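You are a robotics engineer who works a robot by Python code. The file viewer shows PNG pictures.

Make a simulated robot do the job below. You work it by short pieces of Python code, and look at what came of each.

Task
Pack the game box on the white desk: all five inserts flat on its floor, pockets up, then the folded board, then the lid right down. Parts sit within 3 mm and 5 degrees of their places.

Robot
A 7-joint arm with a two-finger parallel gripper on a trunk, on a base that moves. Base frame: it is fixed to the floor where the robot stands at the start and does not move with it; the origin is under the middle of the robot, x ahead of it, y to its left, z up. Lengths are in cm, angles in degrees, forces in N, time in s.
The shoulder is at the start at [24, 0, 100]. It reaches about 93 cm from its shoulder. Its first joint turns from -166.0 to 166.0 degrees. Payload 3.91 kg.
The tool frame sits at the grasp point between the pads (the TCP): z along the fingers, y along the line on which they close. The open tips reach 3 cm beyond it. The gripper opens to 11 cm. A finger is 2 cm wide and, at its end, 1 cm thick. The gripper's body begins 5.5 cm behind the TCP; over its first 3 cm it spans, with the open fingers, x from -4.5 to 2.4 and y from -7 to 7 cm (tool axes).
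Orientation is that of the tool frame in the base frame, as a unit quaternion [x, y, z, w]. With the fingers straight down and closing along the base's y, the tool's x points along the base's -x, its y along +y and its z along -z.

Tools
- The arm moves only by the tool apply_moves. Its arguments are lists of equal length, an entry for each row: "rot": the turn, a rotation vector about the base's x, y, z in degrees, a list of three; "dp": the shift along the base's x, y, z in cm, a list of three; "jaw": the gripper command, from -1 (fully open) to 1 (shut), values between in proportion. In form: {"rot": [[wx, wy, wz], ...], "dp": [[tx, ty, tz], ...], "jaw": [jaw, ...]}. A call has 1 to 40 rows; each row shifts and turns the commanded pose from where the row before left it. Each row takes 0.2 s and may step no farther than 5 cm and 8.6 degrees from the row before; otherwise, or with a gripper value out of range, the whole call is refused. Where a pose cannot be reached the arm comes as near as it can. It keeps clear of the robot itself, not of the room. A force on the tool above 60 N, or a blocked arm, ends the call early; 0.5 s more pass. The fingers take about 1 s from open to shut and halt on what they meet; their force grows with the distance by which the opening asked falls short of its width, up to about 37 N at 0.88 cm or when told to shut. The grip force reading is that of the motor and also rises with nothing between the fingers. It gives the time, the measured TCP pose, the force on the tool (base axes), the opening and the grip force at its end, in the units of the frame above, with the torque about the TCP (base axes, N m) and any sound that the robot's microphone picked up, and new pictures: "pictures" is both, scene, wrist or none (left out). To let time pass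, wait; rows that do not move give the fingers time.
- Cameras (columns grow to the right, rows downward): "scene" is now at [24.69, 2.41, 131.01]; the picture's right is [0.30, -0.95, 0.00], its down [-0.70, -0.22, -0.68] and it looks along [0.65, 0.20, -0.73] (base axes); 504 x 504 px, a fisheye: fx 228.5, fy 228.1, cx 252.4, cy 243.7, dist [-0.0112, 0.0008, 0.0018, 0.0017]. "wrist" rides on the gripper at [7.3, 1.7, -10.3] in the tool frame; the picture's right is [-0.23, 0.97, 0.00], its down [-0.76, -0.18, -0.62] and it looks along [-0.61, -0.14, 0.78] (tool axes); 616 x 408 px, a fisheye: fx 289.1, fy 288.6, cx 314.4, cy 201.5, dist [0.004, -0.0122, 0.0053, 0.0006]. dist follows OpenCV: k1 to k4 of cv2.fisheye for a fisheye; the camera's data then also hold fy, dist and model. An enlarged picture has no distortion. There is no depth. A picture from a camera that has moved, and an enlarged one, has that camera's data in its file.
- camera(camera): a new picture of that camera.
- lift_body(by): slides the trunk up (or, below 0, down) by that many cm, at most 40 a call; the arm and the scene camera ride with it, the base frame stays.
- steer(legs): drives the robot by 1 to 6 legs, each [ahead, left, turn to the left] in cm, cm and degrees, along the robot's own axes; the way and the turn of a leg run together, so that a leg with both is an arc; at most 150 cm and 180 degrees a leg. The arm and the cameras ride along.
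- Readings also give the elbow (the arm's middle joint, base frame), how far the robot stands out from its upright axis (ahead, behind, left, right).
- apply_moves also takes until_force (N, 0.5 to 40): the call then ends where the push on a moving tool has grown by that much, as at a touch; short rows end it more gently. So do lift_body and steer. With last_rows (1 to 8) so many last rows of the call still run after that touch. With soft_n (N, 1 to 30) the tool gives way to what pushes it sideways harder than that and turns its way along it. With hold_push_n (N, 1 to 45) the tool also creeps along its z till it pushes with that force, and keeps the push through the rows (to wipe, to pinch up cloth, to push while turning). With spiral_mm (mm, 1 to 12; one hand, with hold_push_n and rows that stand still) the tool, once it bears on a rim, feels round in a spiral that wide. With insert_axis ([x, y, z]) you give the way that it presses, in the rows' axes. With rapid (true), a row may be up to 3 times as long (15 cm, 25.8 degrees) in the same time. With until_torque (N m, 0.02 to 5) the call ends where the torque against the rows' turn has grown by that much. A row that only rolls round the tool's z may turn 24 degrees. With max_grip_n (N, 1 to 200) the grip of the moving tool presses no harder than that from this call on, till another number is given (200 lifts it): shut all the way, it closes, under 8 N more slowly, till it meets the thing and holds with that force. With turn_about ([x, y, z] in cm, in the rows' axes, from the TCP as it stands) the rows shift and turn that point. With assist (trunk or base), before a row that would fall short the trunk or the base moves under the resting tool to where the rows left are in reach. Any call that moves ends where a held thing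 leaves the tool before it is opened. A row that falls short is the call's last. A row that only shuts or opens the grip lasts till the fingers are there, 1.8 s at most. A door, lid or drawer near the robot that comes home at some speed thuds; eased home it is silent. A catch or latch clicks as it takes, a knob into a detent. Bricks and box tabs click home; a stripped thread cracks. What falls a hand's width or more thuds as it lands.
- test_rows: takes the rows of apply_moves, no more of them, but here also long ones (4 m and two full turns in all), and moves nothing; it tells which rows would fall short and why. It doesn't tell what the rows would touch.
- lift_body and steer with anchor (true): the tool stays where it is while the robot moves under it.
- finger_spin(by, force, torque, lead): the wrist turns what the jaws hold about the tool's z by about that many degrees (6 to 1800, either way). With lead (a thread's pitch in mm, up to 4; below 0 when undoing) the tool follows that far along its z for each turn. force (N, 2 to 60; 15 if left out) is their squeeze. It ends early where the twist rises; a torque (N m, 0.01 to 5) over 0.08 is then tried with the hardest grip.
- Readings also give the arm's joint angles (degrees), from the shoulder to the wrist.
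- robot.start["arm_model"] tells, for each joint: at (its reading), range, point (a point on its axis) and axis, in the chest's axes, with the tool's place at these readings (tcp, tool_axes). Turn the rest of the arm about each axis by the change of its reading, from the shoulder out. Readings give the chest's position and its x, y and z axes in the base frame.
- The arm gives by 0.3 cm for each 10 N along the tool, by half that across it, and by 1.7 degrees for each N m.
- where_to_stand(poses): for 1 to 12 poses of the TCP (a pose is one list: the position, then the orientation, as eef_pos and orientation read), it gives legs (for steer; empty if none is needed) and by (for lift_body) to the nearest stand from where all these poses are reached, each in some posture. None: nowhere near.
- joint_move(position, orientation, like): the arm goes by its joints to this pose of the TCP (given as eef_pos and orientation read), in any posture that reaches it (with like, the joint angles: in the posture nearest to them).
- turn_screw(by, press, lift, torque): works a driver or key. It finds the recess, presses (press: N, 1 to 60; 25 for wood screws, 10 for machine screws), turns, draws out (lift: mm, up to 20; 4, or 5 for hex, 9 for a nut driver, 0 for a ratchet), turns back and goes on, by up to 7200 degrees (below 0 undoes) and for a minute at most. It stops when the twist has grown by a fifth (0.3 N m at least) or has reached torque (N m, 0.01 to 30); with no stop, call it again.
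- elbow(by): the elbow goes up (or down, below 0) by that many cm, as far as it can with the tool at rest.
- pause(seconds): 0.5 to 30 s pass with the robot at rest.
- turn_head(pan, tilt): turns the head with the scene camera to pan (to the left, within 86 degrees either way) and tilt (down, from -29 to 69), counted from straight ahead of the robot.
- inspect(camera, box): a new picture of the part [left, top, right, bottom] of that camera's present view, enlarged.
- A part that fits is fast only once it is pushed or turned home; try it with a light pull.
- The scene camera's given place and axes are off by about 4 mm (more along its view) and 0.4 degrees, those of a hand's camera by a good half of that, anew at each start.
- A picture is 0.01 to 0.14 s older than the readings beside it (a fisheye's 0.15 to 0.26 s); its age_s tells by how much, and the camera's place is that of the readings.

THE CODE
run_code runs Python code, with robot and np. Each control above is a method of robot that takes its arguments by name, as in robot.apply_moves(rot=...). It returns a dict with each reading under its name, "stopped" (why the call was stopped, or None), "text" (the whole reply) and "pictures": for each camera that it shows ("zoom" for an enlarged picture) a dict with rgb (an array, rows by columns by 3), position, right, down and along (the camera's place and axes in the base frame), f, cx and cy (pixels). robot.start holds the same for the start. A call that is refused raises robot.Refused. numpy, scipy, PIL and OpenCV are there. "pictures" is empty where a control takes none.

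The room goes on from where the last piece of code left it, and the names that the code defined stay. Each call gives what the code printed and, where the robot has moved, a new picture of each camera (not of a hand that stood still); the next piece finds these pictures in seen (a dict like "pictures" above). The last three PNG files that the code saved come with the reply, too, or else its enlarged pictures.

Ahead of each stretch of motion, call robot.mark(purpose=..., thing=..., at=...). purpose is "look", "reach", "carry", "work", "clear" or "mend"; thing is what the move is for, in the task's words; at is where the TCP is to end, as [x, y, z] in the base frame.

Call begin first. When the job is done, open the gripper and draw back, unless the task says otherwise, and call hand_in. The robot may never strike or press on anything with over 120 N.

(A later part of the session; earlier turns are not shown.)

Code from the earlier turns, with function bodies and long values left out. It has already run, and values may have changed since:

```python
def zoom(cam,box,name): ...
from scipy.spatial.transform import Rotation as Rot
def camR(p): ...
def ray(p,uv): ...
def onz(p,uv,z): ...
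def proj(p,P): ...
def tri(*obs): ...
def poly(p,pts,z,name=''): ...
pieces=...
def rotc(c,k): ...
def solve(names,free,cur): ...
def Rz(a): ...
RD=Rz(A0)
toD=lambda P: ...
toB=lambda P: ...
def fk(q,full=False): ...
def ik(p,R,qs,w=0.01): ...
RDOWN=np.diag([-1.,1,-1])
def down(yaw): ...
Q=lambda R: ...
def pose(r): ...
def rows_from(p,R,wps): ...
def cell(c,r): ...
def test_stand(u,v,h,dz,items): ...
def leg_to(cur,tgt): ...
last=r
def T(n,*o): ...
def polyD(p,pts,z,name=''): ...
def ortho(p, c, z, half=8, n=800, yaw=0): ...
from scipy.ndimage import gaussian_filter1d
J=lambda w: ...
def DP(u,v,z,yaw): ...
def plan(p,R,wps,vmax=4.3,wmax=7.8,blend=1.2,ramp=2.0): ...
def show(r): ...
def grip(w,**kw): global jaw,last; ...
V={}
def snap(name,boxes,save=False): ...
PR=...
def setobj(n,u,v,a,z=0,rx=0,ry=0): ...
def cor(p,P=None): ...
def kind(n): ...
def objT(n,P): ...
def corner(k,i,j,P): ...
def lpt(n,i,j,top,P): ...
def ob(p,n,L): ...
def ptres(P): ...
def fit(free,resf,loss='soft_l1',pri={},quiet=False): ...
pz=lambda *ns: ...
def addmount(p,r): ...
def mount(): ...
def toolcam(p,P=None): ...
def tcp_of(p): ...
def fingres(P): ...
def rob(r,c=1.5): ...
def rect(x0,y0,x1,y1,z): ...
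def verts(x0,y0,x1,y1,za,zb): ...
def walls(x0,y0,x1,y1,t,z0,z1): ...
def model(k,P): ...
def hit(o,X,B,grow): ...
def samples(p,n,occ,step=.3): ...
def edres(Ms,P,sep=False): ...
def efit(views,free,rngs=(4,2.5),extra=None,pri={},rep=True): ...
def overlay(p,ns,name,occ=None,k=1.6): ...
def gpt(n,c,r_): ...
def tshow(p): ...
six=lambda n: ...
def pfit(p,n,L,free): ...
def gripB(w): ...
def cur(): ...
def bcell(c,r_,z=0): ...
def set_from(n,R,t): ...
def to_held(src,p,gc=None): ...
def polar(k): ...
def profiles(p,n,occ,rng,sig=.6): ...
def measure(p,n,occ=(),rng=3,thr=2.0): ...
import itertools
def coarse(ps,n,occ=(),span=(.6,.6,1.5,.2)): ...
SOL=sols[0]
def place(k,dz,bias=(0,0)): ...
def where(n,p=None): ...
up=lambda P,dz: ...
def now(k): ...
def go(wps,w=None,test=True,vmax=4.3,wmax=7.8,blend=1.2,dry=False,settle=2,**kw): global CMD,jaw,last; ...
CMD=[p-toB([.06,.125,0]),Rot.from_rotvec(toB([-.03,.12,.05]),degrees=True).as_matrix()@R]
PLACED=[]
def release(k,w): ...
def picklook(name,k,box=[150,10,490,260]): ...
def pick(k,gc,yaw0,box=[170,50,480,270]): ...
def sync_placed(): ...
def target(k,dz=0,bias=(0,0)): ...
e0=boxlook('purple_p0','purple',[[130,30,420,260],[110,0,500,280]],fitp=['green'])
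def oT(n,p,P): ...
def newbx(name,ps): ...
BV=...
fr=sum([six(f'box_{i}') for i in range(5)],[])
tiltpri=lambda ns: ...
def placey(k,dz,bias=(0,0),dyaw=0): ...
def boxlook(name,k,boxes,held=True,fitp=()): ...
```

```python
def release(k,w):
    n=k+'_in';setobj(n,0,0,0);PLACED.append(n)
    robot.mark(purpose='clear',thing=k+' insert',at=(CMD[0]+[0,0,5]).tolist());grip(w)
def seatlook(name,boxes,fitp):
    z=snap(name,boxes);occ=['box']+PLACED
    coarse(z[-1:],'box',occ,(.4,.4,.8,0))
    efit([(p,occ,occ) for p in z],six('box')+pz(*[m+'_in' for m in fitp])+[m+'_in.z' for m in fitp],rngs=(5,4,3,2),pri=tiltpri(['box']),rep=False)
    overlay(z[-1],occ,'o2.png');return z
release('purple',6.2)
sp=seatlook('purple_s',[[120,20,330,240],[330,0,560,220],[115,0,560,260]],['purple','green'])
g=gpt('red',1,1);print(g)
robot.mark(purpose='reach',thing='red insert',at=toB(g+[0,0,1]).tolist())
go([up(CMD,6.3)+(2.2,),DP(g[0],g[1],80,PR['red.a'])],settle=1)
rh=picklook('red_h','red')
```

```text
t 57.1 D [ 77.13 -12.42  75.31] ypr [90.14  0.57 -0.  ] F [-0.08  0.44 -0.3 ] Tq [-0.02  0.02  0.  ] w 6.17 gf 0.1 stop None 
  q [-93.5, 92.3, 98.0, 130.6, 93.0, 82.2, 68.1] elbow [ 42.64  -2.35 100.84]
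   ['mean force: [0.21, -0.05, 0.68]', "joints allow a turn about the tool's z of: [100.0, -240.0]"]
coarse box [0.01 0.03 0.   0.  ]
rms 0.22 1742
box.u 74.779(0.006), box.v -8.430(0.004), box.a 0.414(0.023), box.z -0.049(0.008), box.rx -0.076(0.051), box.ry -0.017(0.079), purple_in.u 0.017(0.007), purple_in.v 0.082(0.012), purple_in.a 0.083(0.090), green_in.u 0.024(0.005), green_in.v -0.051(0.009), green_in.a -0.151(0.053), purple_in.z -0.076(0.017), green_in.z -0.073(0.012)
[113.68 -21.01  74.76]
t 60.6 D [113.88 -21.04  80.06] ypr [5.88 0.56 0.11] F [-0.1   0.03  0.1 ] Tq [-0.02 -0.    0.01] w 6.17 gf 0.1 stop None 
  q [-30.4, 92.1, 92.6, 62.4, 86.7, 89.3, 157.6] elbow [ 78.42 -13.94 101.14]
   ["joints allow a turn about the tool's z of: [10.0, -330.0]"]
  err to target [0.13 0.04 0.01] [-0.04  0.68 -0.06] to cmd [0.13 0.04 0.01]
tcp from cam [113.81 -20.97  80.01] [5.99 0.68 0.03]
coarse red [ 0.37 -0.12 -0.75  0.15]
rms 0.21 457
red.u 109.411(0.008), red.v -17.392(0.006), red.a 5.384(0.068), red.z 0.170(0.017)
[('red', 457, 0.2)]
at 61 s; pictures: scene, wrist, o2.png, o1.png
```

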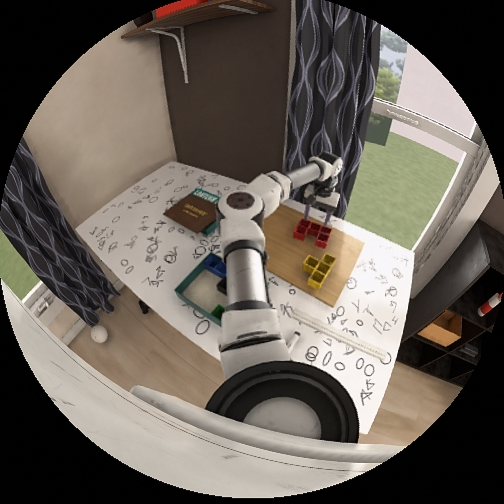

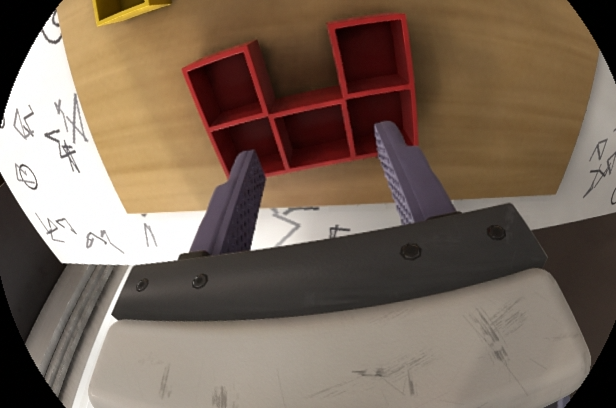

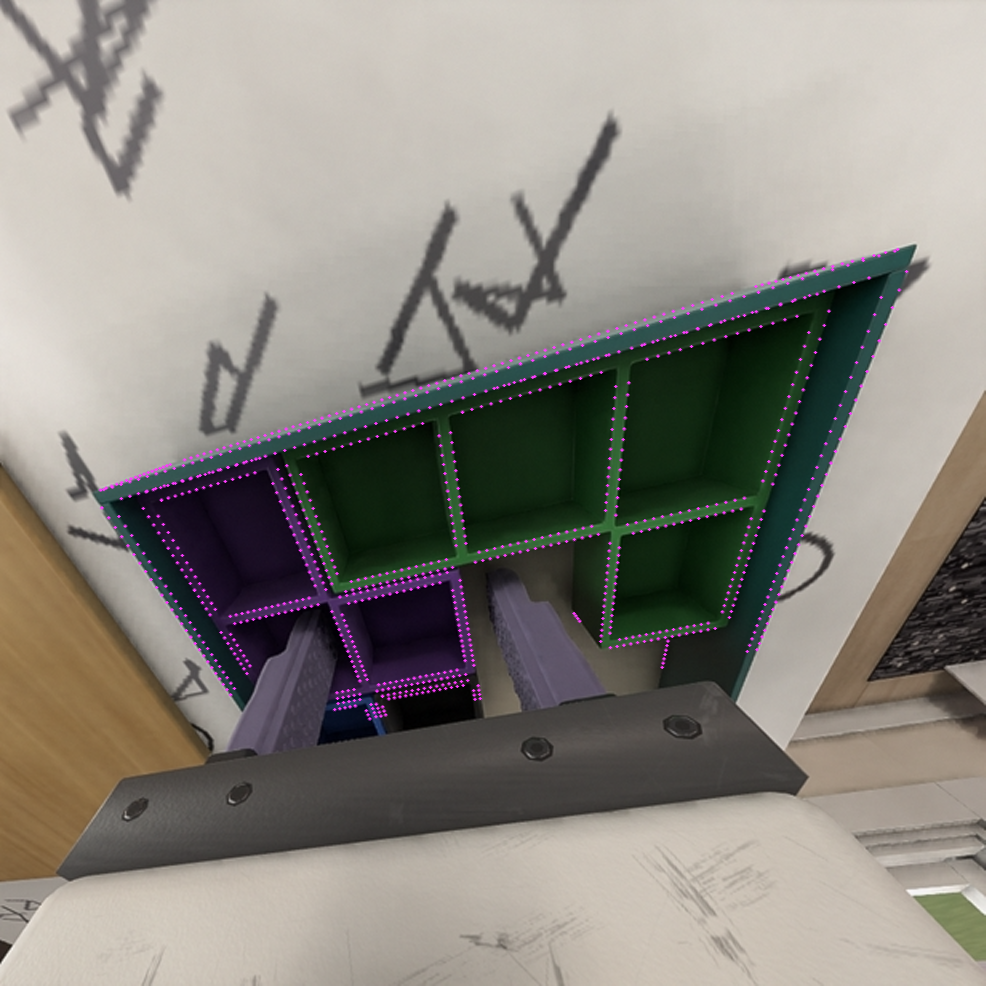

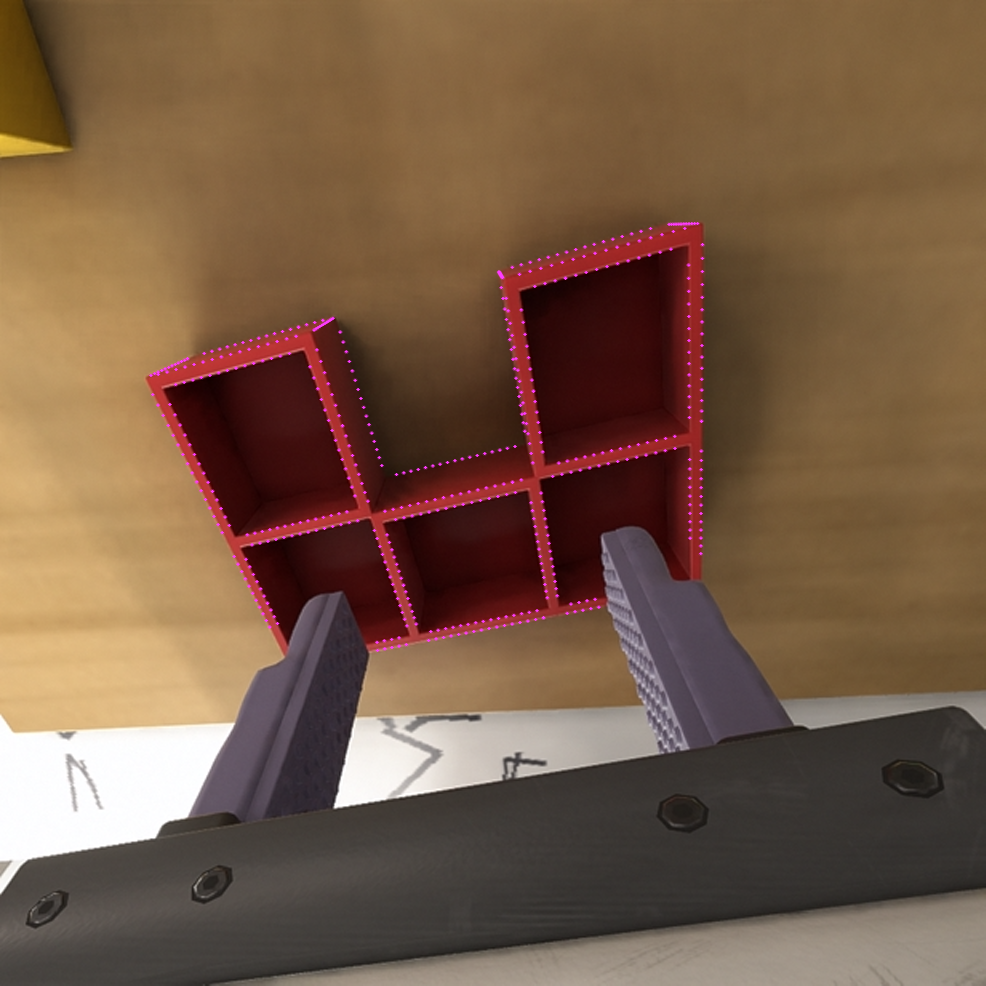

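```python
def rebias(dp,dr):
    global CMD
    CMD=[CMD[0]+toB(dp),Rot.from_rotvec(toB(dr),degrees=True).as_matrix()@CMD[1]]
rebias([.14,0,.05],[-.22,.3,-.2])
PR['blue_in.z']=-.075
rg=pick('red',(1,1),0,[130,10,480,260])
PR['box.rx']=PR['box.ry']=0
assert 4.2<last['width']<4.6
robot.mark(purpose='carry',thing='red insert',at=place('red',0)[0].tolist())
go([up(CMD,5.5)+(2,),place('red',6,(.5,.5)),place('red',4.3,(.3,.3))+(.6,)],vmax=3.8)
e0=boxlook('red_p0','red',[[130,10,480,260],[70,0,530,290]])
```

```text
[113.99 -21.18  74.93]
t 62.1 D [113.9  -21.25  76.  ] ypr [5.52 0.14 0.49] F [0.45 0.5  0.2 ] Tq [-0.02  0.01  0.  ] w 6.17 gf 0.1 stop None 
  q [-30.4, 89.3, 94.5, 62.9, 88.9, 85.9, 157.4] elbow [ 78.4  -14.27  99.35]
   ["joints allow a turn about the tool's z of: [10.0, -330.0]"]
  err to target [-0.12  0.1   0.11] [0.46 0.12 0.22] to cmd [-0.12  0.1   0.11]
t 63.5 D [113.89 -21.24  76.  ] ypr [5.52 0.14 0.49] F [-0.36 -0.52 -0.4 ] Tq [-0.01 -0.03 -0.03] w 4.41 gf 36.7 stop None 
  q [-30.4, 89.3, 94.5, 62.9, 88.9, 85.9, 157.4] elbow [ 78.4  -14.27  99.35]
   ['mean force: [-0.03, 0.02, 0.13]', "joints allow a turn about the tool's z of: [10.0, -330.0]"]
coarse red_held [-0.43 -0.03  0.5  -0.05]
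rms 0.19 432
red_held.u -4.493(0.008), red_held.v 4.178(0.006), red_held.a 0.178(0.057), red_held.z -4.184(0.018), red_held.rx -0.396(0.172), red_held.ry 0.014(0.163)
[('red_held', 432, 0.23)]
t 68.0 D [73.04 -0.02 79.67] ypr [90.14  0.05  0.83] F [-0.92 -0.68 -1.1 ] Tq [ 0.    0.   -0.02] w 4.41 gf 37.4 stop None 
  q [-102.2, 94.4, 92.1, 116.7, 86.9, 86.8, 90.9] elbow [ 37.53  -4.22 102.34]
   ['mean force: [-0.26, 0.22, -0.8]', "joints allow a turn about the tool's z of: [80.0, -260.0]"]
  err to target [ 0.2   0.21 -0.1 ] [-0.07  0.37 -0.04] to cmd [ 0.2   0.21 -0.1 ]
tcp from cam [73.14  0.14 79.67] [90.19  0.06  0.77]
coarse red_held [ 0.01 -0.01  0.   -0.03]
rms 0.19 872
red_held.u -4.493(0.007), red_held.v 4.173(0.005), red_held.a 0.138(0.047), red_held.z -4.189(0.015), red_held.rx -0.494(0.146), red_held.ry 0.168(0.136)
coarse box [ 0.05  0.1  -0.3   0.  ]
rms 0.32 1030
box.u 74.796(0.005), box.v -8.369(0.005), box.a 0.400(0.050), box.z -0.040(0.010), box.rx -0.049(0.082), box.ry 0.022(0.100)
red_held centre off (right, far, up) [0.17 0.46 4.19] rot [-0.25 -0.17 -0.07]
at 68 s; pictures: scene, wrist, o1.png
```

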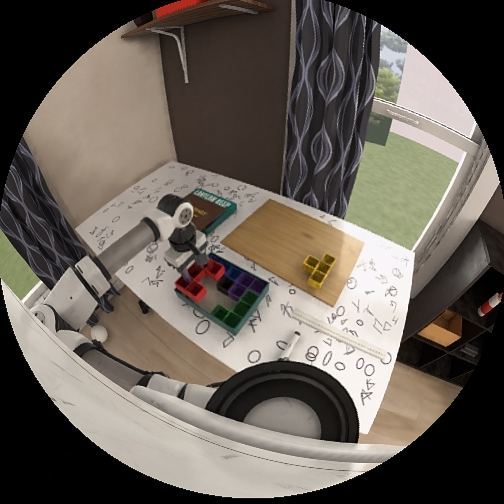

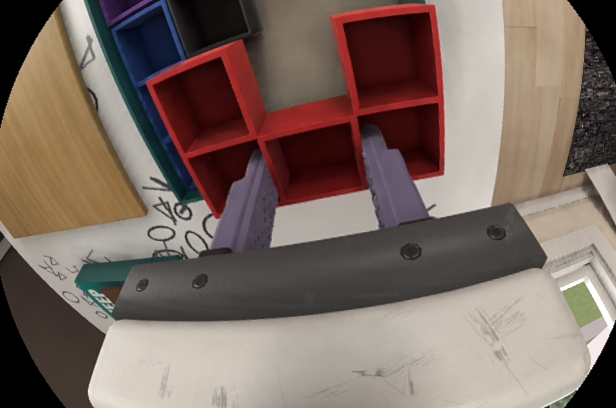

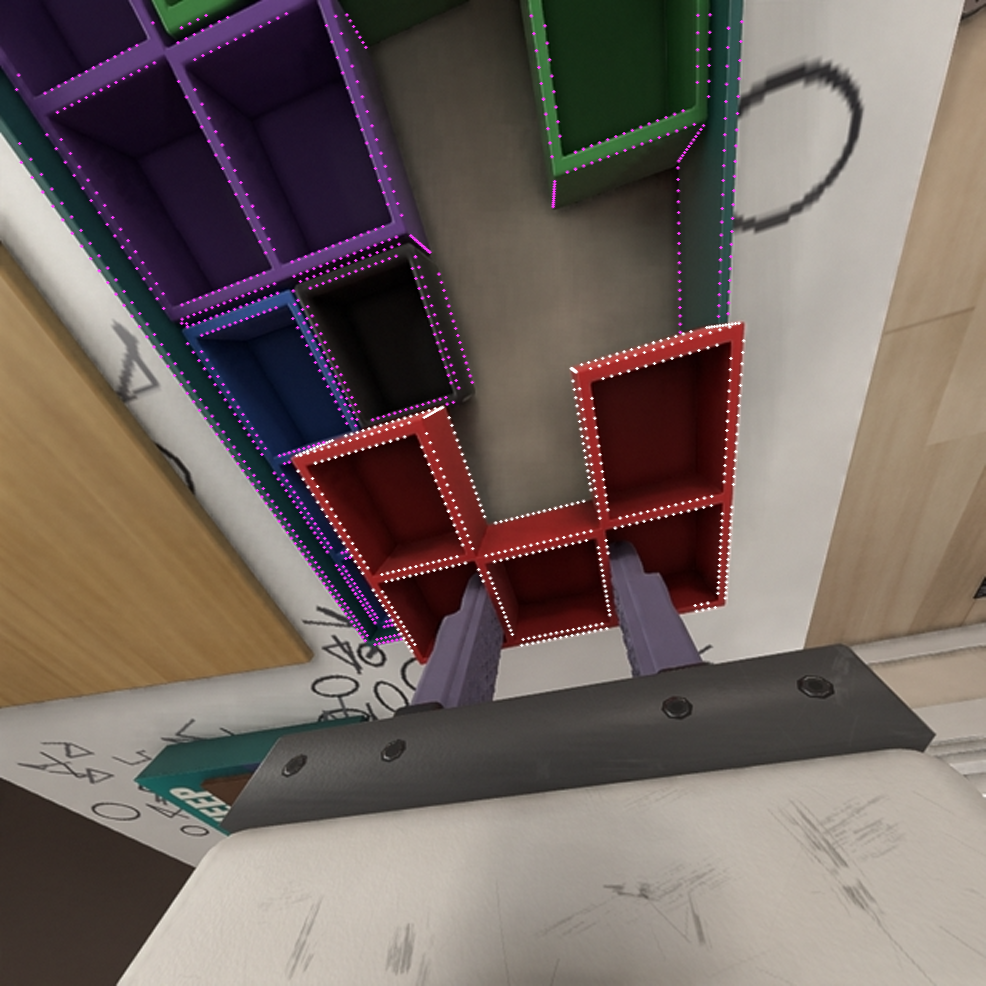

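```python
PR['box.rx']=PR['box.ry']=0
go([place('red',3.7,(.35,.2)),place('red',3.4,(0.0,-.15))+(.2,)],vmax=.3,blend=.6,until_force=5)
e1=boxlook('red_p1','red',[[130,10,480,260],[70,0,530,290]],held=False,fitp=['blue'])
```

```text
t 69.8 D [72.46  0.42 78.8 ] ypr [90.14  0.07  0.66] F [ 1.56 -1.48  0.3 ] Tq [ 0.   -0.03  0.01] w 4.41 gf 37.1 stop None 
  q [-103.0, 93.9, 93.1, 116.7, 87.8, 86.1, 91.8] elbow [ 36.95  -4.49 102.17]
   ['mean force: [0.83, -0.84, -0.5]', "joints allow a turn about the tool's z of: [80.0, -260.0]"]
  err to target [-0.    0.24 -0.02] [-0.31  0.09 -0.07] to cmd [-0.    0.24 -0.02]
tcp from cam [72.5   0.53 78.87] [90.19  0.14  0.59]
coarse box [ 0.04  0.09 -0.1   0.  ]
rms 0.25 1000
box.u 74.731(0.005), box.v -8.295(0.005), box.a 0.368(0.053), box.z 0.110(0.011), box.rx -0.022(0.083), box.ry 0.045(0.093), blue_in.u -0.082(0.010), blue_in.v -0.010(0.012), blue_in.a -0.154(0.152)
red_held centre off (right, far, up) [-0.14 -0.1   3.24] rot [-0.05 -0.29 -0.04]
at 70 s; pictures: scene, wrist, o1.png
```

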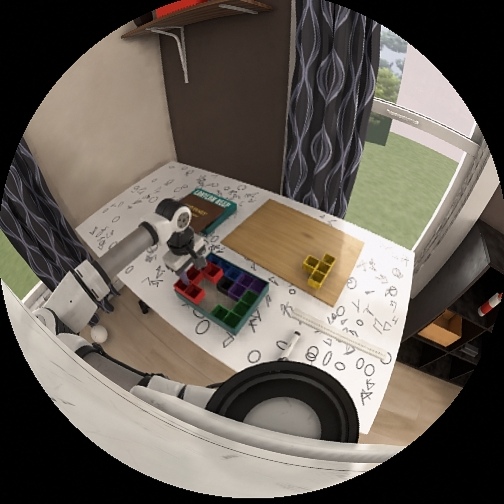

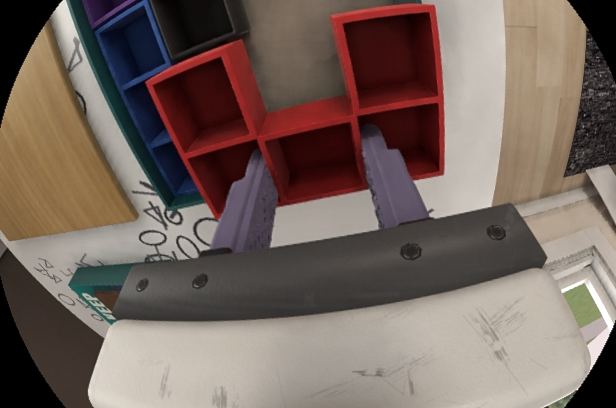

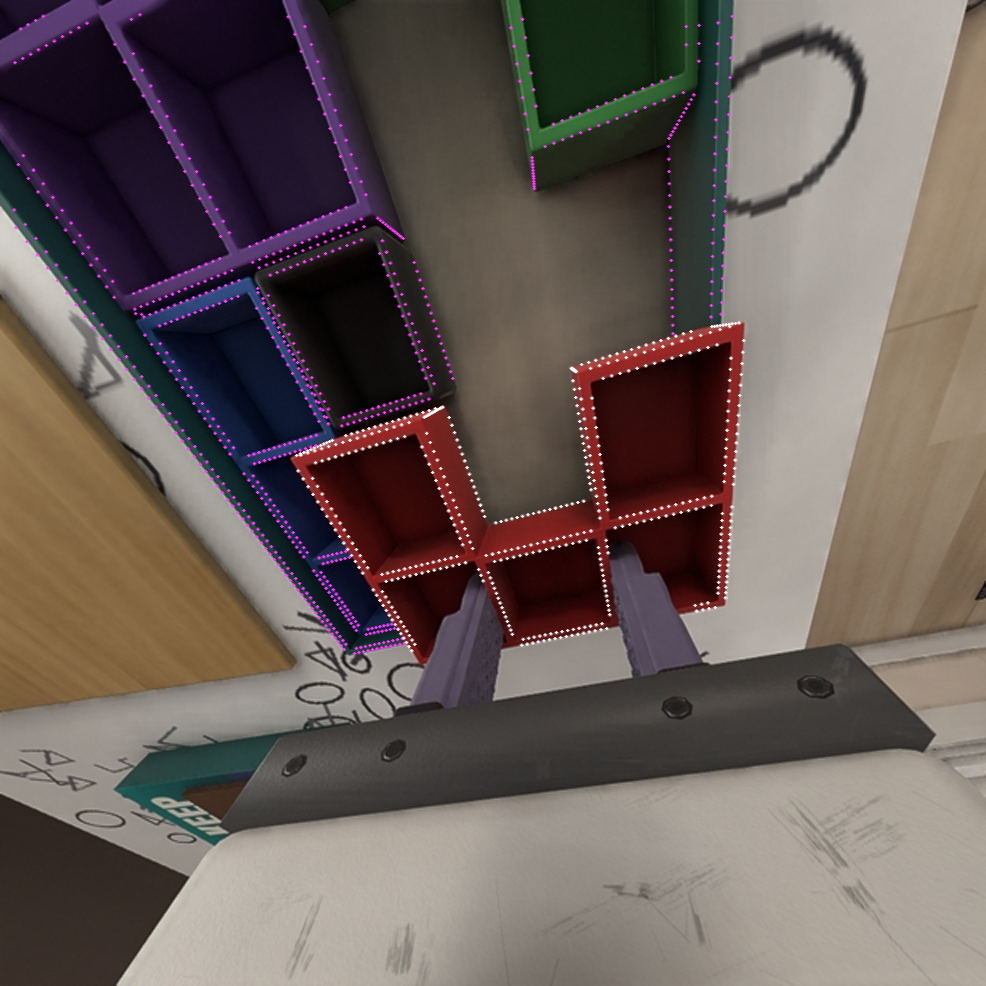

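```python
go([up(CMD,-1.0)+(.3,),up(CMD,-3.55)],vmax=.5,blend=.6,until_force=4.5,settle=1);now('red')
```

```text
t 72.7 D [72.43  0.23 75.4 ] ypr [90.3   0.18  0.44] F [-0.97 -0.87  0.2 ] Tq [0.06 0.02 0.02] w 4.41 gf 37.1 stop stopped in row 11: the force on the tool changed by as much as was asked; the commanded pose now lies on the row's line, as far along as the tool got 
  q [-102.9, 91.7, 96.8, 116.7, 91.5, 83.6, 91.4] elbow [ 37.09  -4.24 100.48]
   ["joints allow a turn about the tool's z of: [80.0, -260.0]", "stopped in row 11: the force on the tool changed by as much as was asked; the commanded pose now lies on the row's line, as far along as the tool got"]
  err to target [-0.02  0.04  0.01] [-0.2  -0.09 -0.02] to cmd [-0.02  0.04 -0.  ]
red_held centre off (right, far, up) [ 0.05 -0.1  -0.28] rot [ 0.13 -0.18  0.01]
at 73 s; pictures: scene, wrist
```

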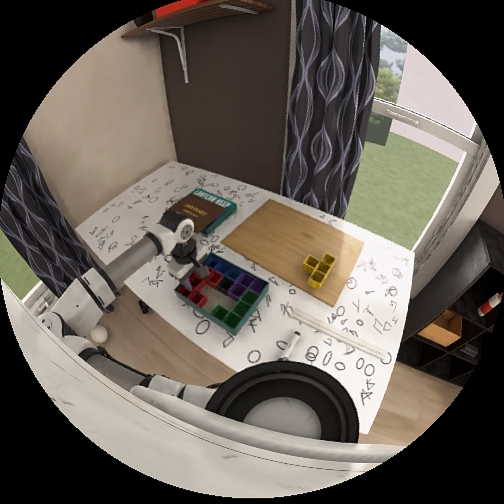

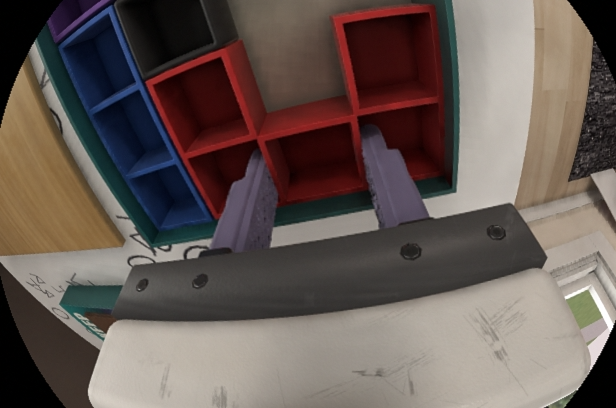

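```python
setobj('red_in',0,-.08,0,-.075);PLACED.append('red_in')
sr=seatlook('red_s',[[50,0,280,255],[250,0,470,230],[50,0,480,260]],['red','blue'])
PLACED.pop()
overlay(sr[0],['box','red_in']+PLACED,'o1.png')
```

```text
coarse box [ 0.11 -0.1   0.27  0.  ]
rms 0.34 1961
box.u 74.825(0.004), box.v -8.429(0.005), box.a 0.729(0.037), box.z 0.097(0.006), box.rx -0.407(0.060), box.ry 0.313(0.061), red_in.u -0.079(0.008), red_in.v -0.123(0.008), red_in.a -0.145(0.077), blue_in.u -0.144(0.008), blue_in.v -0.064(0.022), blue_in.a -0.352(0.193), red_in.z -0.190(0.014), blue_in.z -0.226(0.022)
at 73 s; pictures: o2.png, o1.png
```

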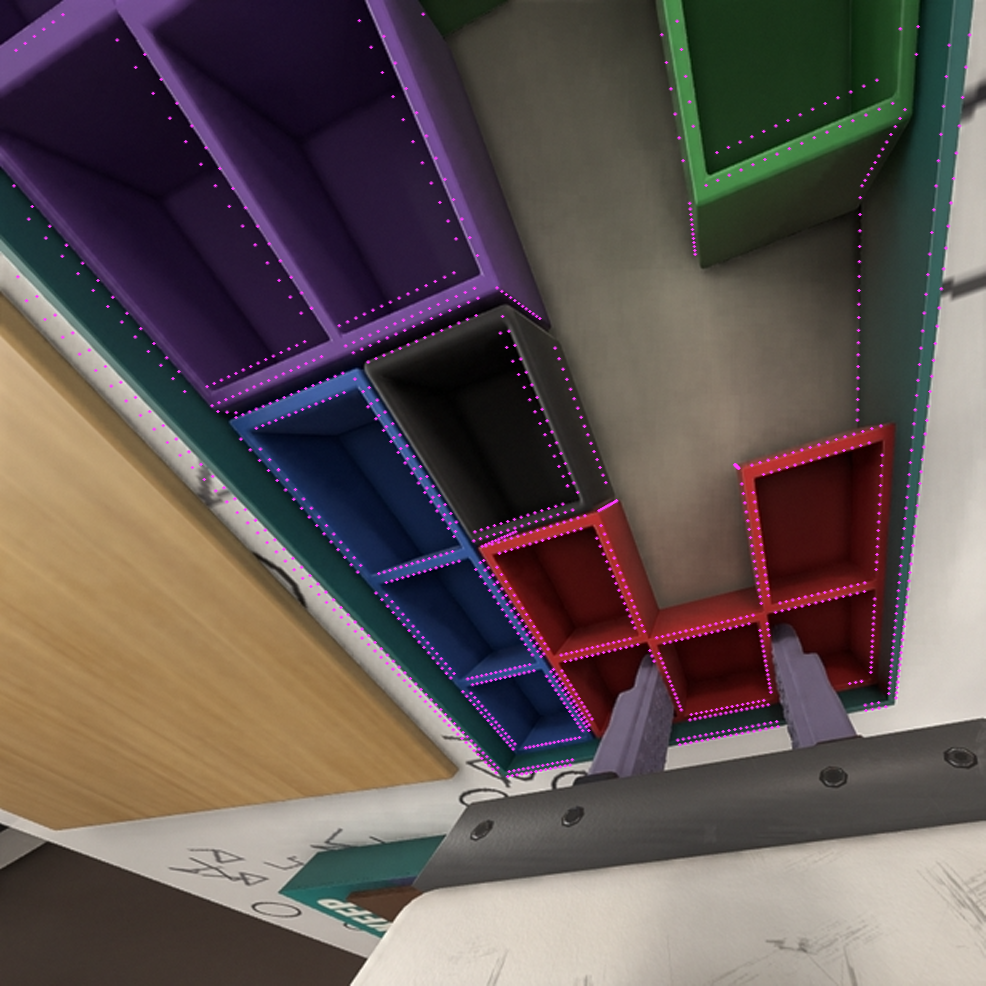

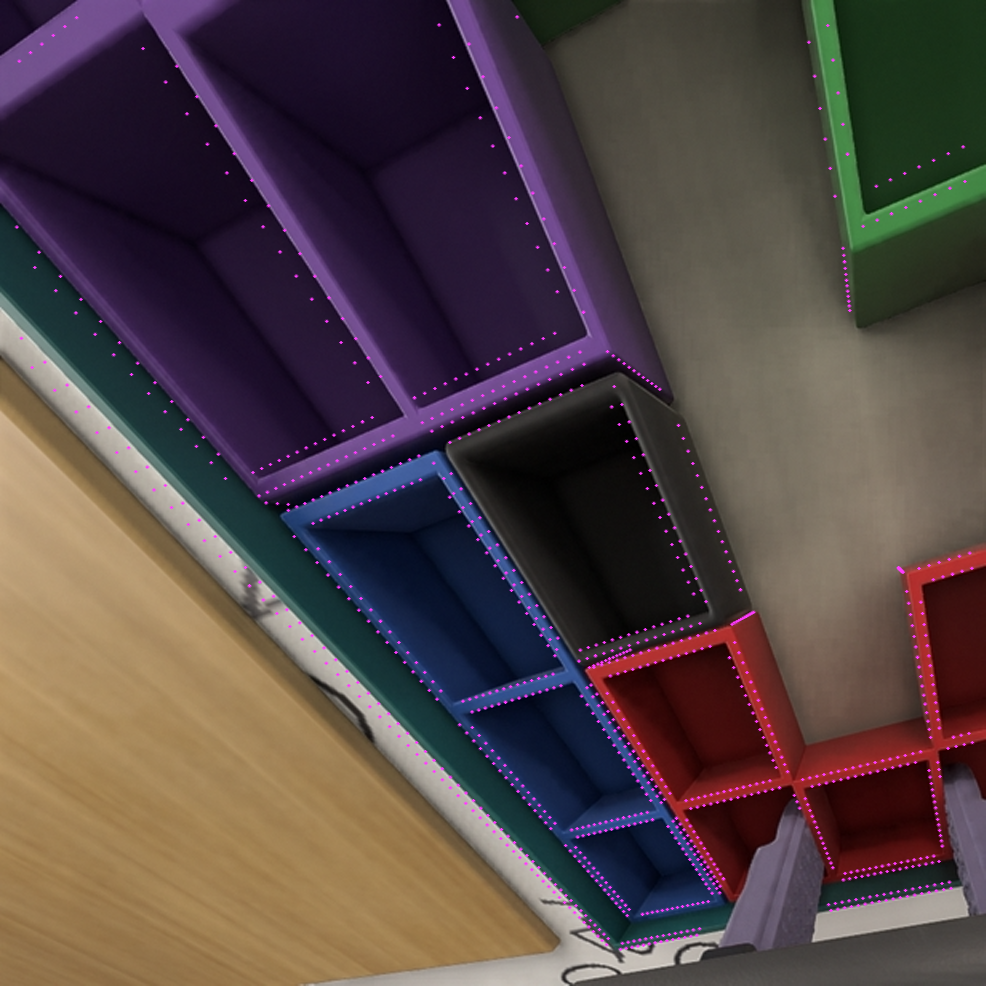

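```python
def coarse(ps,n,occ=(),span=(.6,.6,1.5,.2),objs=None,ns0=(25,25,7,5)):
    keys=pz(n)+[n+'.z'];dat=[]
    for p in ps:
      for o in (objs or [n]):
        x=profiles(p,o,occ,45,1.0)
        if x is None: continue
        I,S,uv,nn,ks,g=x;m=dict(p=p,n=o,I=I,S=S,uv=uv,nn=nn);Jm=[]
        for k in keys:
            P=dict(PR);P[k]+=.01;Jm.append(edres([m],P)/.01)
        dat.append((np.array(Jm),ks,gaussian_filter1d(np.sqrt(np.minimum(g,25)),3,axis=1)))
    c=np.zeros(4);sp=np.array(span,float)
    for ns in(ns0,(7,7,5,5)):
        G=np.array(list(itertools.product(*[np.linspace(-a,a,k if a else 1) for a,k in zip(sp,ns)])))+c;sc=0
        for Jm,ks,g in dat:
            ix=np.clip(((G@Jm-ks[0])*4).round().astype(int),0,len(ks)-1);sc=sc+g[np.arange(len(g))[None],ix].sum(1)
        c=G[np.argmax(sc)];sp=2*sp/(np.array(ns)-1)
    for k,x in zip(keys,c): PR[k]+=x
    print('coarse',n,c)
PR['kh']=3.35
setobj('box',74.75,-8.35,.4,-.05);setobj('red_in',-.03,-.08,0,-.075);setobj('blue_in',-.08,0,0,-.075)
occ=['box','red_in']+PLACED
coarse(sr[-1:],'box',occ,(.3,.3,.6,.2),occ,(15,15,5,9))
efit([(p,occ,occ) for p in sr],six('box')+pz('red_in','blue_in'),rngs=(5,4,3,2),pri=tiltpri(['box']),rep=False)
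newbx('box_6',sr)
setobj('box',74.779,-8.43,.414,-.049);newbx('box_5',sp)
for k in six(''): PR['box'+k]=PR['box_6'+k]
efit([(p,occ,occ) for p in sr]+[(p,['box']+PLACED,['box']+PLACED) for p in sp],six('box_5')+six('box_6')+pz(*occ[1:])+['bL','bW','bH','bt','bf','kw','kh','kt','e','t','td','red_in.z','blue_in.z','purple_in.z'],rngs=(4,3,2),pri=tiltpri(['box_5','box_6']),rep=False)
overlay(sr[-1],occ,'o1.png')
```

```text
coarse box [-0.01  0.01  0.   -0.07]
rms 0.24 2418
box.u 74.727(0.003), box.v -8.315(0.003), box.a 0.417(0.026), box.z -0.109(0.004), box.rx 0.119(0.045), box.ry 0.096(0.048), red_in.u 0.007(0.006), red_in.v -0.097(0.006), red_in.a -0.033(0.061), blue_in.u -0.084(0.007), blue_in.v -0.009(0.009), blue_in.a -0.118(0.123)
rms 0.2 4047
box_5.u 74.773(0.005), box_5.v -8.433(0.011), box_5.a 0.426(0.021), box_5.z -0.074(0.326), box_5.rx -0.021(0.064), box_5.ry -0.123(0.071), box_6.u 74.718(0.006), box_6.v -8.304(0.006), box_6.a 0.434(0.040), box_6.z -0.149(0.330), box_6.rx 0.096(0.055), box_6.ry 0.061(0.058), red_in.u 0.027(0.008), red_in.v -0.088(0.009), red_in.a -0.072(0.065), blue_in.u -0.068(0.009), blue_in.v -0.007(0.016), blue_in.a -0.161(0.122), green_in.u 0.026(0.010), green_in.v -0.035(0.008), green_in.a -0.209(0.046), purple_in.u 0.027(0.008), purple_in.v 0.082(0.009), purple_in.a 0.024(0.062), bL 21.617(0.022), bW 17.407(0.028), bH 4.419(0.331), bt 0.293(0.004), bf 0.435(0.331), kw 3.920(0.014), kh 3.472(0.329), kt 0.167(0.009), e 0.059(0.003), t 0.293(0.003), td 0.302(0.005), red_in.z -0.071(0.016), blue_in.z -0.083(0.019), purple_in.z -0.090(0.014)
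at 73 s; pictures: o1.png
```

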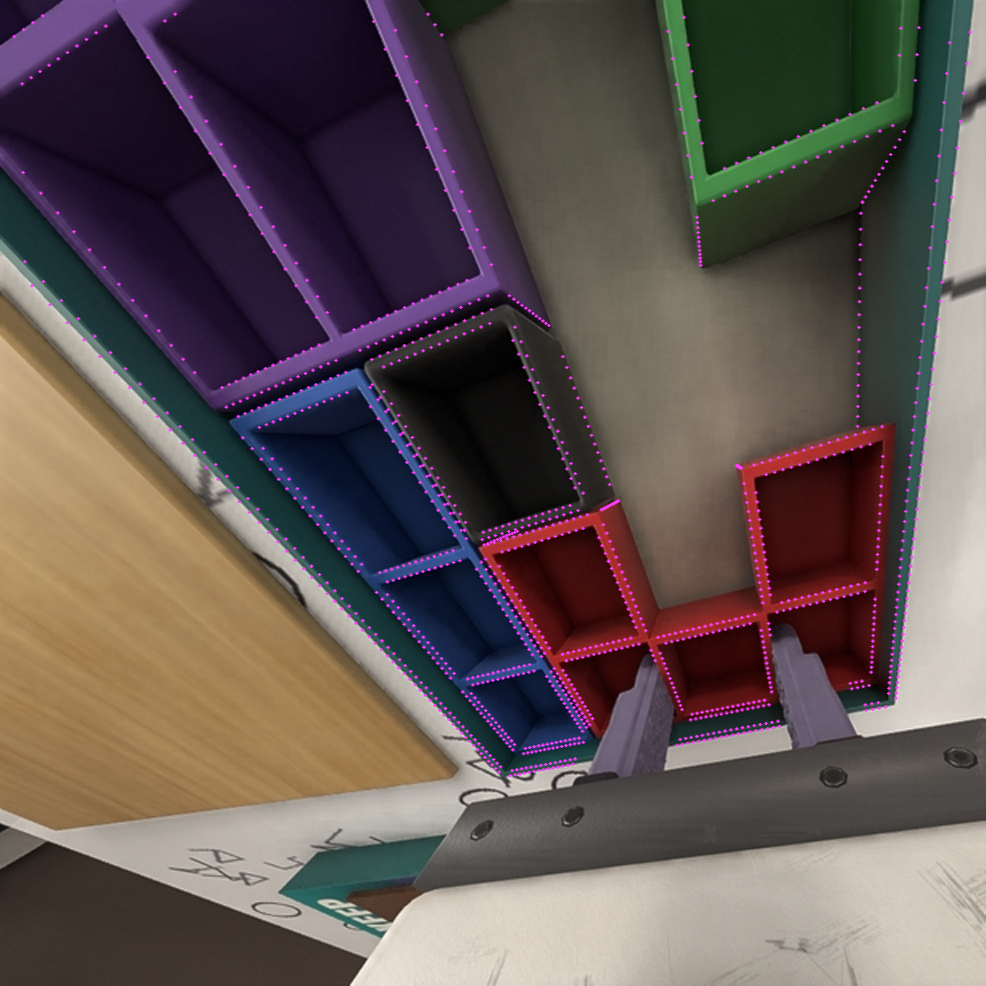

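```python
PR.update(bH=4.37,bf=.385,kh=3.42)
for k in six(''): PR['box'+k]=PR['box_6'+k]
PR['box.z']+=.05
go([(CMD[0]+toB([0,.17,.02]),CMD[1])],vmax=.2,blend=.3,settle=0,until_force=4);now('red')
release('red',6.2);setobj('red_in',-.05,-.08,0,-.075)
def seatlook(name,boxes,fitp):
    z=snap(name,boxes);occ=['box']+PLACED
    coarse(z[-1:],'box',occ,(.3,.3,.6,.2),occ,(15,15,5,7))
    efit([(p,occ,occ) for p in z],six('box')+pz(*[m+'_in' for m in fitp])+[m+'_in.z' for m in fitp],rngs=(5,4,3,2),pri=tiltpri(['box']),rep=False)
    overlay(z[-1],occ,'o2.png');return z
sr2=seatlook('red_s2',[[50,0,280,255],[250,0,470,230],[50,0,480,260]],['red'])
PR['yellow.z']=.1;PR['yellow.a']=-3.5
g=gpt('yellow',1,1);print(g)
robot.mark(purpose='reach',thing='yellow insert',at=toB(g+[0,0,1]).tolist())
go([up(CMD,6.3)+(2.2,),DP(g[0],g[1],80,90+PR['yellow.a'])],settle=1)
yh=picklook('yellow_h','yellow')
```

```text
t 73.5 D [72.47  0.53 75.47] ypr [90.3   0.18  0.44] F [ 0.77 -0.22 -0.4 ] Tq [-0.01  0.01  0.05] w 4.41 gf 37.1 stop None 
  q [-102.9, 91.7, 96.8, 116.5, 91.5, 83.5, 91.6] elbow [ 37.09  -4.24 100.48]
   ["joints allow a turn about the tool's z of: [80.0, -260.0]"]
  err to target [ 0.02 -0.02  0.08] [-0.26  0.03 -0.06] to cmd [ 0.02 -0.02  0.08]
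red_held centre off (right, far, up) [-0.07 -0.05  0.01] rot [ 0.03 -0.35 -0.09]
t 74.0 D [72.45  0.53 75.47] ypr [90.37  0.18  0.44] F [ 0.15 -0.56 -0.9 ] Tq [-0.05  0.01 -0.03] w 6.22 gf 0.1 stop None 
  q [-102.9, 91.7, 96.8, 116.5, 91.5, 83.5, 91.6] elbow [ 37.09  -4.24 100.48]
   ['mean force: [0.18, -0.13, -0.28]', "joints allow a turn about the tool's z of: [80.0, -260.0]"]
coarse box [ 0.01 -0.03 -0.15  0.1 ]
rms 0.21 2322
box.u 74.729(0.003), box.v -8.343(0.003), box.a 0.364(0.027), box.z 0.003(0.005), box.rx 0.048(0.044), box.ry 0.187(0.053), red_in.u -0.118(0.006), red_in.v -0.090(0.006), red_in.a -0.034(0.057), red_in.z -0.074(0.011)
[ 97.43 -30.75  74.86]
t 77.4 D [ 97.18 -30.55  79.96] ypr [86.29  0.2  -0.31] F [-0.58  0.16  0.5 ] Tq [-0.04 -0.02  0.01] w 6.22 gf 0.1 stop None 
  q [-48.5, 96.1, 93.0, 110.8, 85.3, 84.8, 47.2] elbow [ 70.06  -6.88 103.46]
   ["joints allow a turn about the tool's z of: [120.0, -220.0]"]
  err to target [-0.08  0.29  0.09] [-0.26 -0.19 -0.22] to cmd [-0.08  0.29  0.09]
tcp from cam [ 97.35 -30.46  80.09] [86.28  0.25 -0.2 ]
coarse yellow [ 0.2   0.33 -0.25  0.  ]
rms 0.14 335
yellow.u 93.687(0.010), yellow.v -25.987(0.014), yellow.a -3.649(0.109), yellow.z 0.103(0.026)
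[('yellow', 335, 0.24)]
at 77 s; pictures: scene, wrist, o2.png, o1.png
```

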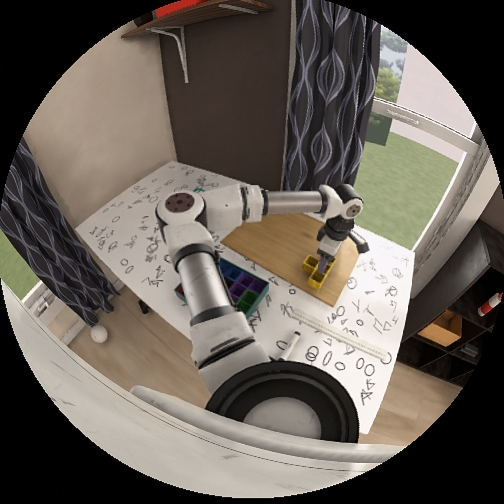

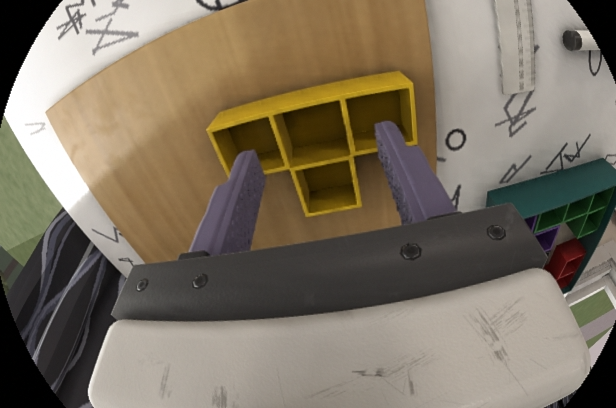

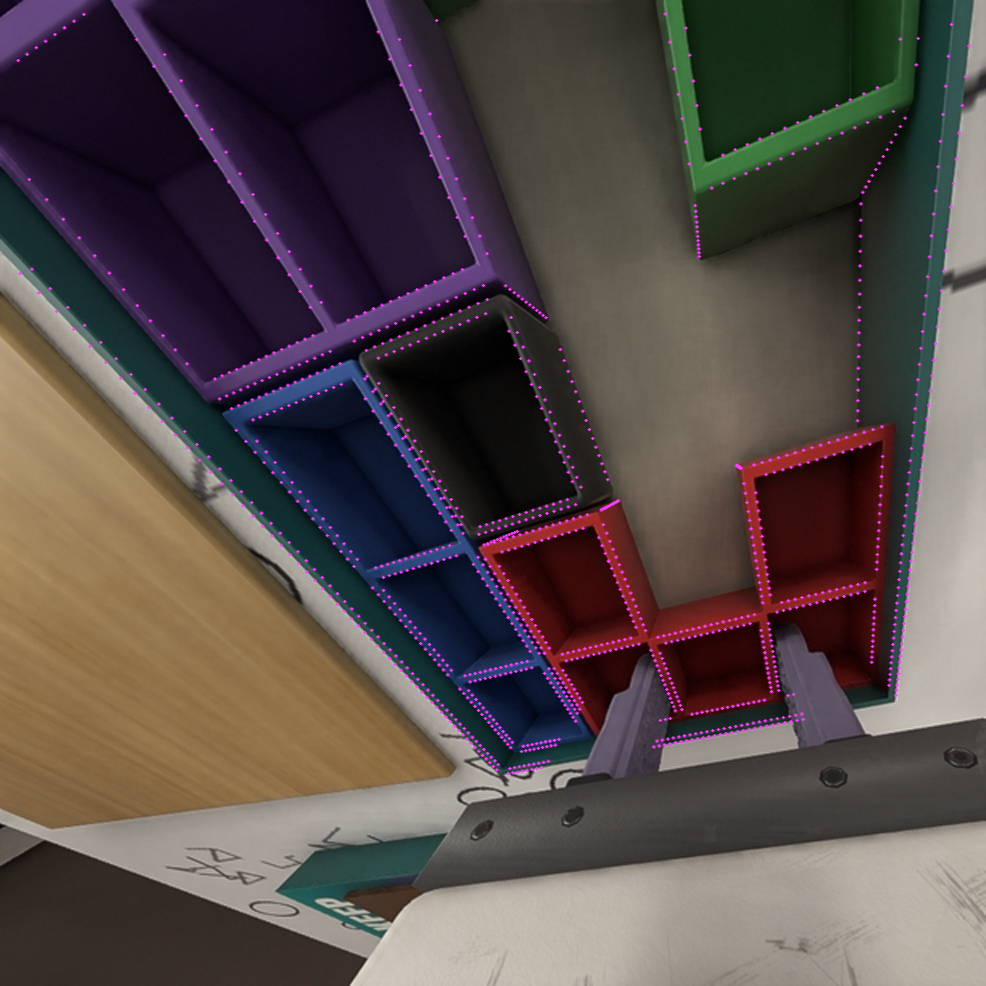

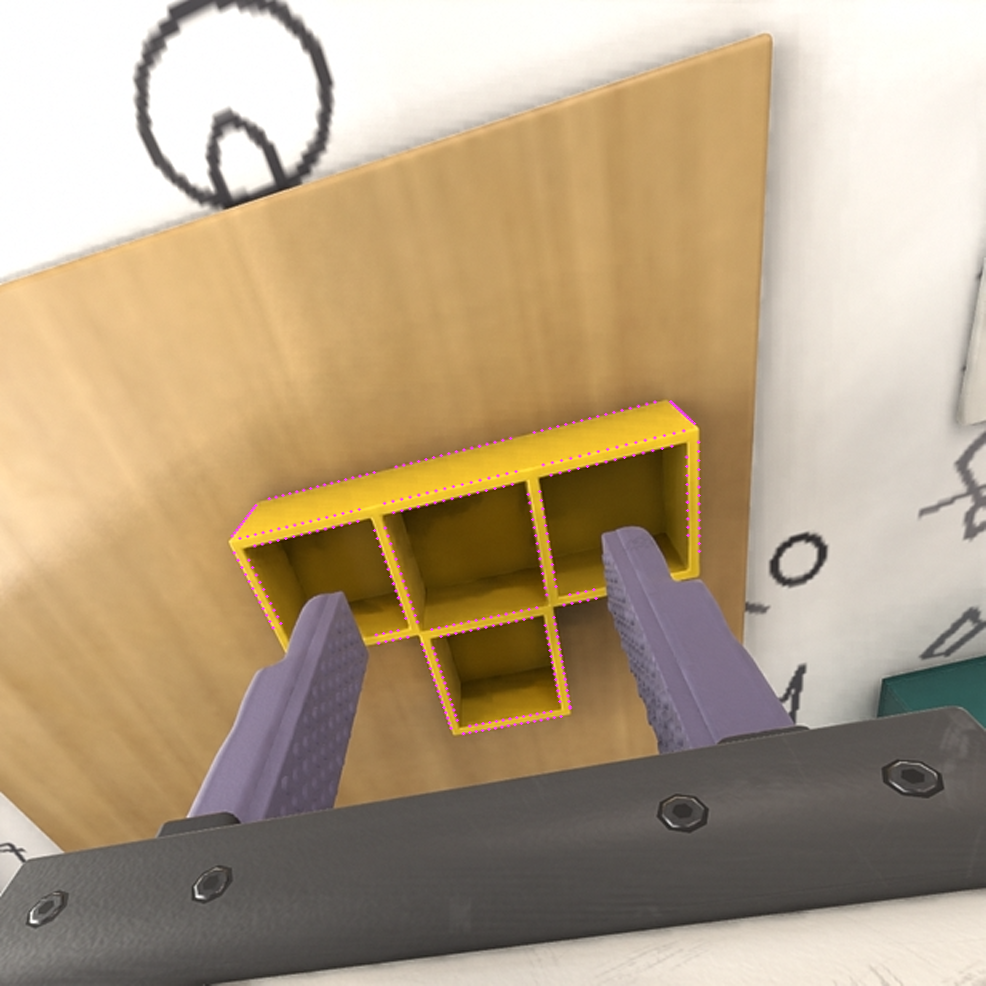

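```python
yg=pick('yellow',(1,1),90)
assert 4.2<last['width']<4.6
PR['box.rx']=PR['box.ry']=0;PR['box.v']=-8.38
robot.mark(purpose='carry',thing='yellow insert',at=place('yellow',0)[0].tolist())
go([up(CMD,5.5)+(2,),place('yellow',6,(-.05,.8)),place('yellow',3.55,(-.05,.35))+(.7,)],vmax=3.8)
e0=boxlook('yellow_p0','yellow',[[170,50,480,270],[100,0,530,270]])
```

```text
[ 97.61 -30.45  74.86]
t 79.0 D [ 97.47 -30.26  75.97] ypr [86.29  0.2  -0.31] F [-0.4   0.42 -0.2 ] Tq [ 0.03 -0.02 -0.01] w 6.22 gf 0.0 stop None 
  q [-47.9, 93.2, 97.2, 109.9, 89.4, 81.8, 47.5] elbow [ 70.4   -7.02 101.09]
   ["joints allow a turn about the tool's z of: [120.0, -220.0]"]
  err to target [-0.05  0.01 -0.04] [-0.23 -0.21 -0.13] to cmd [-0.05  0.01 -0.04]
t 80.0 D [ 97.47 -30.26  75.99] ypr [86.29  0.2  -0.31] F [-0.07  0.12 -0.3 ] Tq [-0.   -0.01  0.  ] w 4.39 gf 37.1 stop None 
  q [-47.9, 93.2, 97.2, 109.9, 89.4, 81.8, 47.5] elbow [ 70.4   -7.02 101.09]
   ['mean force: [0.05, 0.35, 0.03]', "joints allow a turn about the tool's z of: [120.0, -220.0]"]
coarse yellow_held [-0.17  0.    0.17 -0.05]
rms 0.15 256
yellow_held.u 4.070(0.015), yellow_held.v 4.207(0.013), yellow_held.a -89.843(0.120), yellow_held.z -3.978(0.029), yellow_held.rx 0.859(0.194), yellow_held.ry 0.013(0.244)
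[('yellow_held', 256, 0.13)]
t 84.7 D [72.68 -8.44 78.99] ypr [179.96   1.05  -0.09] F [ 0.48  0.59 -1.2 ] Tq [-0.01  0.02  0.01] w 4.39 gf 37.1 stop None 
  q [-103.6, 98.4, 94.3, 131.3, 86.8, 80.3, -11.6] elbow [ 36.74  -4.9  104.9 ]
   ['mean force: [-0.1, -0.16, -0.44]', "joints allow a turn about the tool's z of: [180.0, -160.0]"]
  err to target [-0.22 -0.03 -0.03] [ 0.14 -0.13 -0.28] to cmd [-0.22 -0.03 -0.03]
tcp from cam [72.58 -8.38 78.93] [179.93   0.99  -0.16]
coarse yellow_held [-0.01  0.    0.    0.  ]
rms 0.15 511
yellow_held.u 4.061(0.013), yellow_held.v 4.209(0.012), yellow_held.a -89.823(0.106), yellow_held.z -3.975(0.025), yellow_held.rx 0.763(0.168), yellow_held.ry 0.060(0.215)
coarse box [-0.17 -0.03  0.    0.  ]
rms 0.25 1934
box.u 74.526(0.004), box.v -8.457(0.003), box.a 0.400(0.021), box.z 0.008(0.005), box.rx 0.186(0.046), box.ry -0.042(0.060)
yellow_held centre off (right, far, up) [-0.13  0.35  3.52] rot [ 0.18 -0.09 -0.29]
at 85 s; pictures: scene, wrist, o1.png
```

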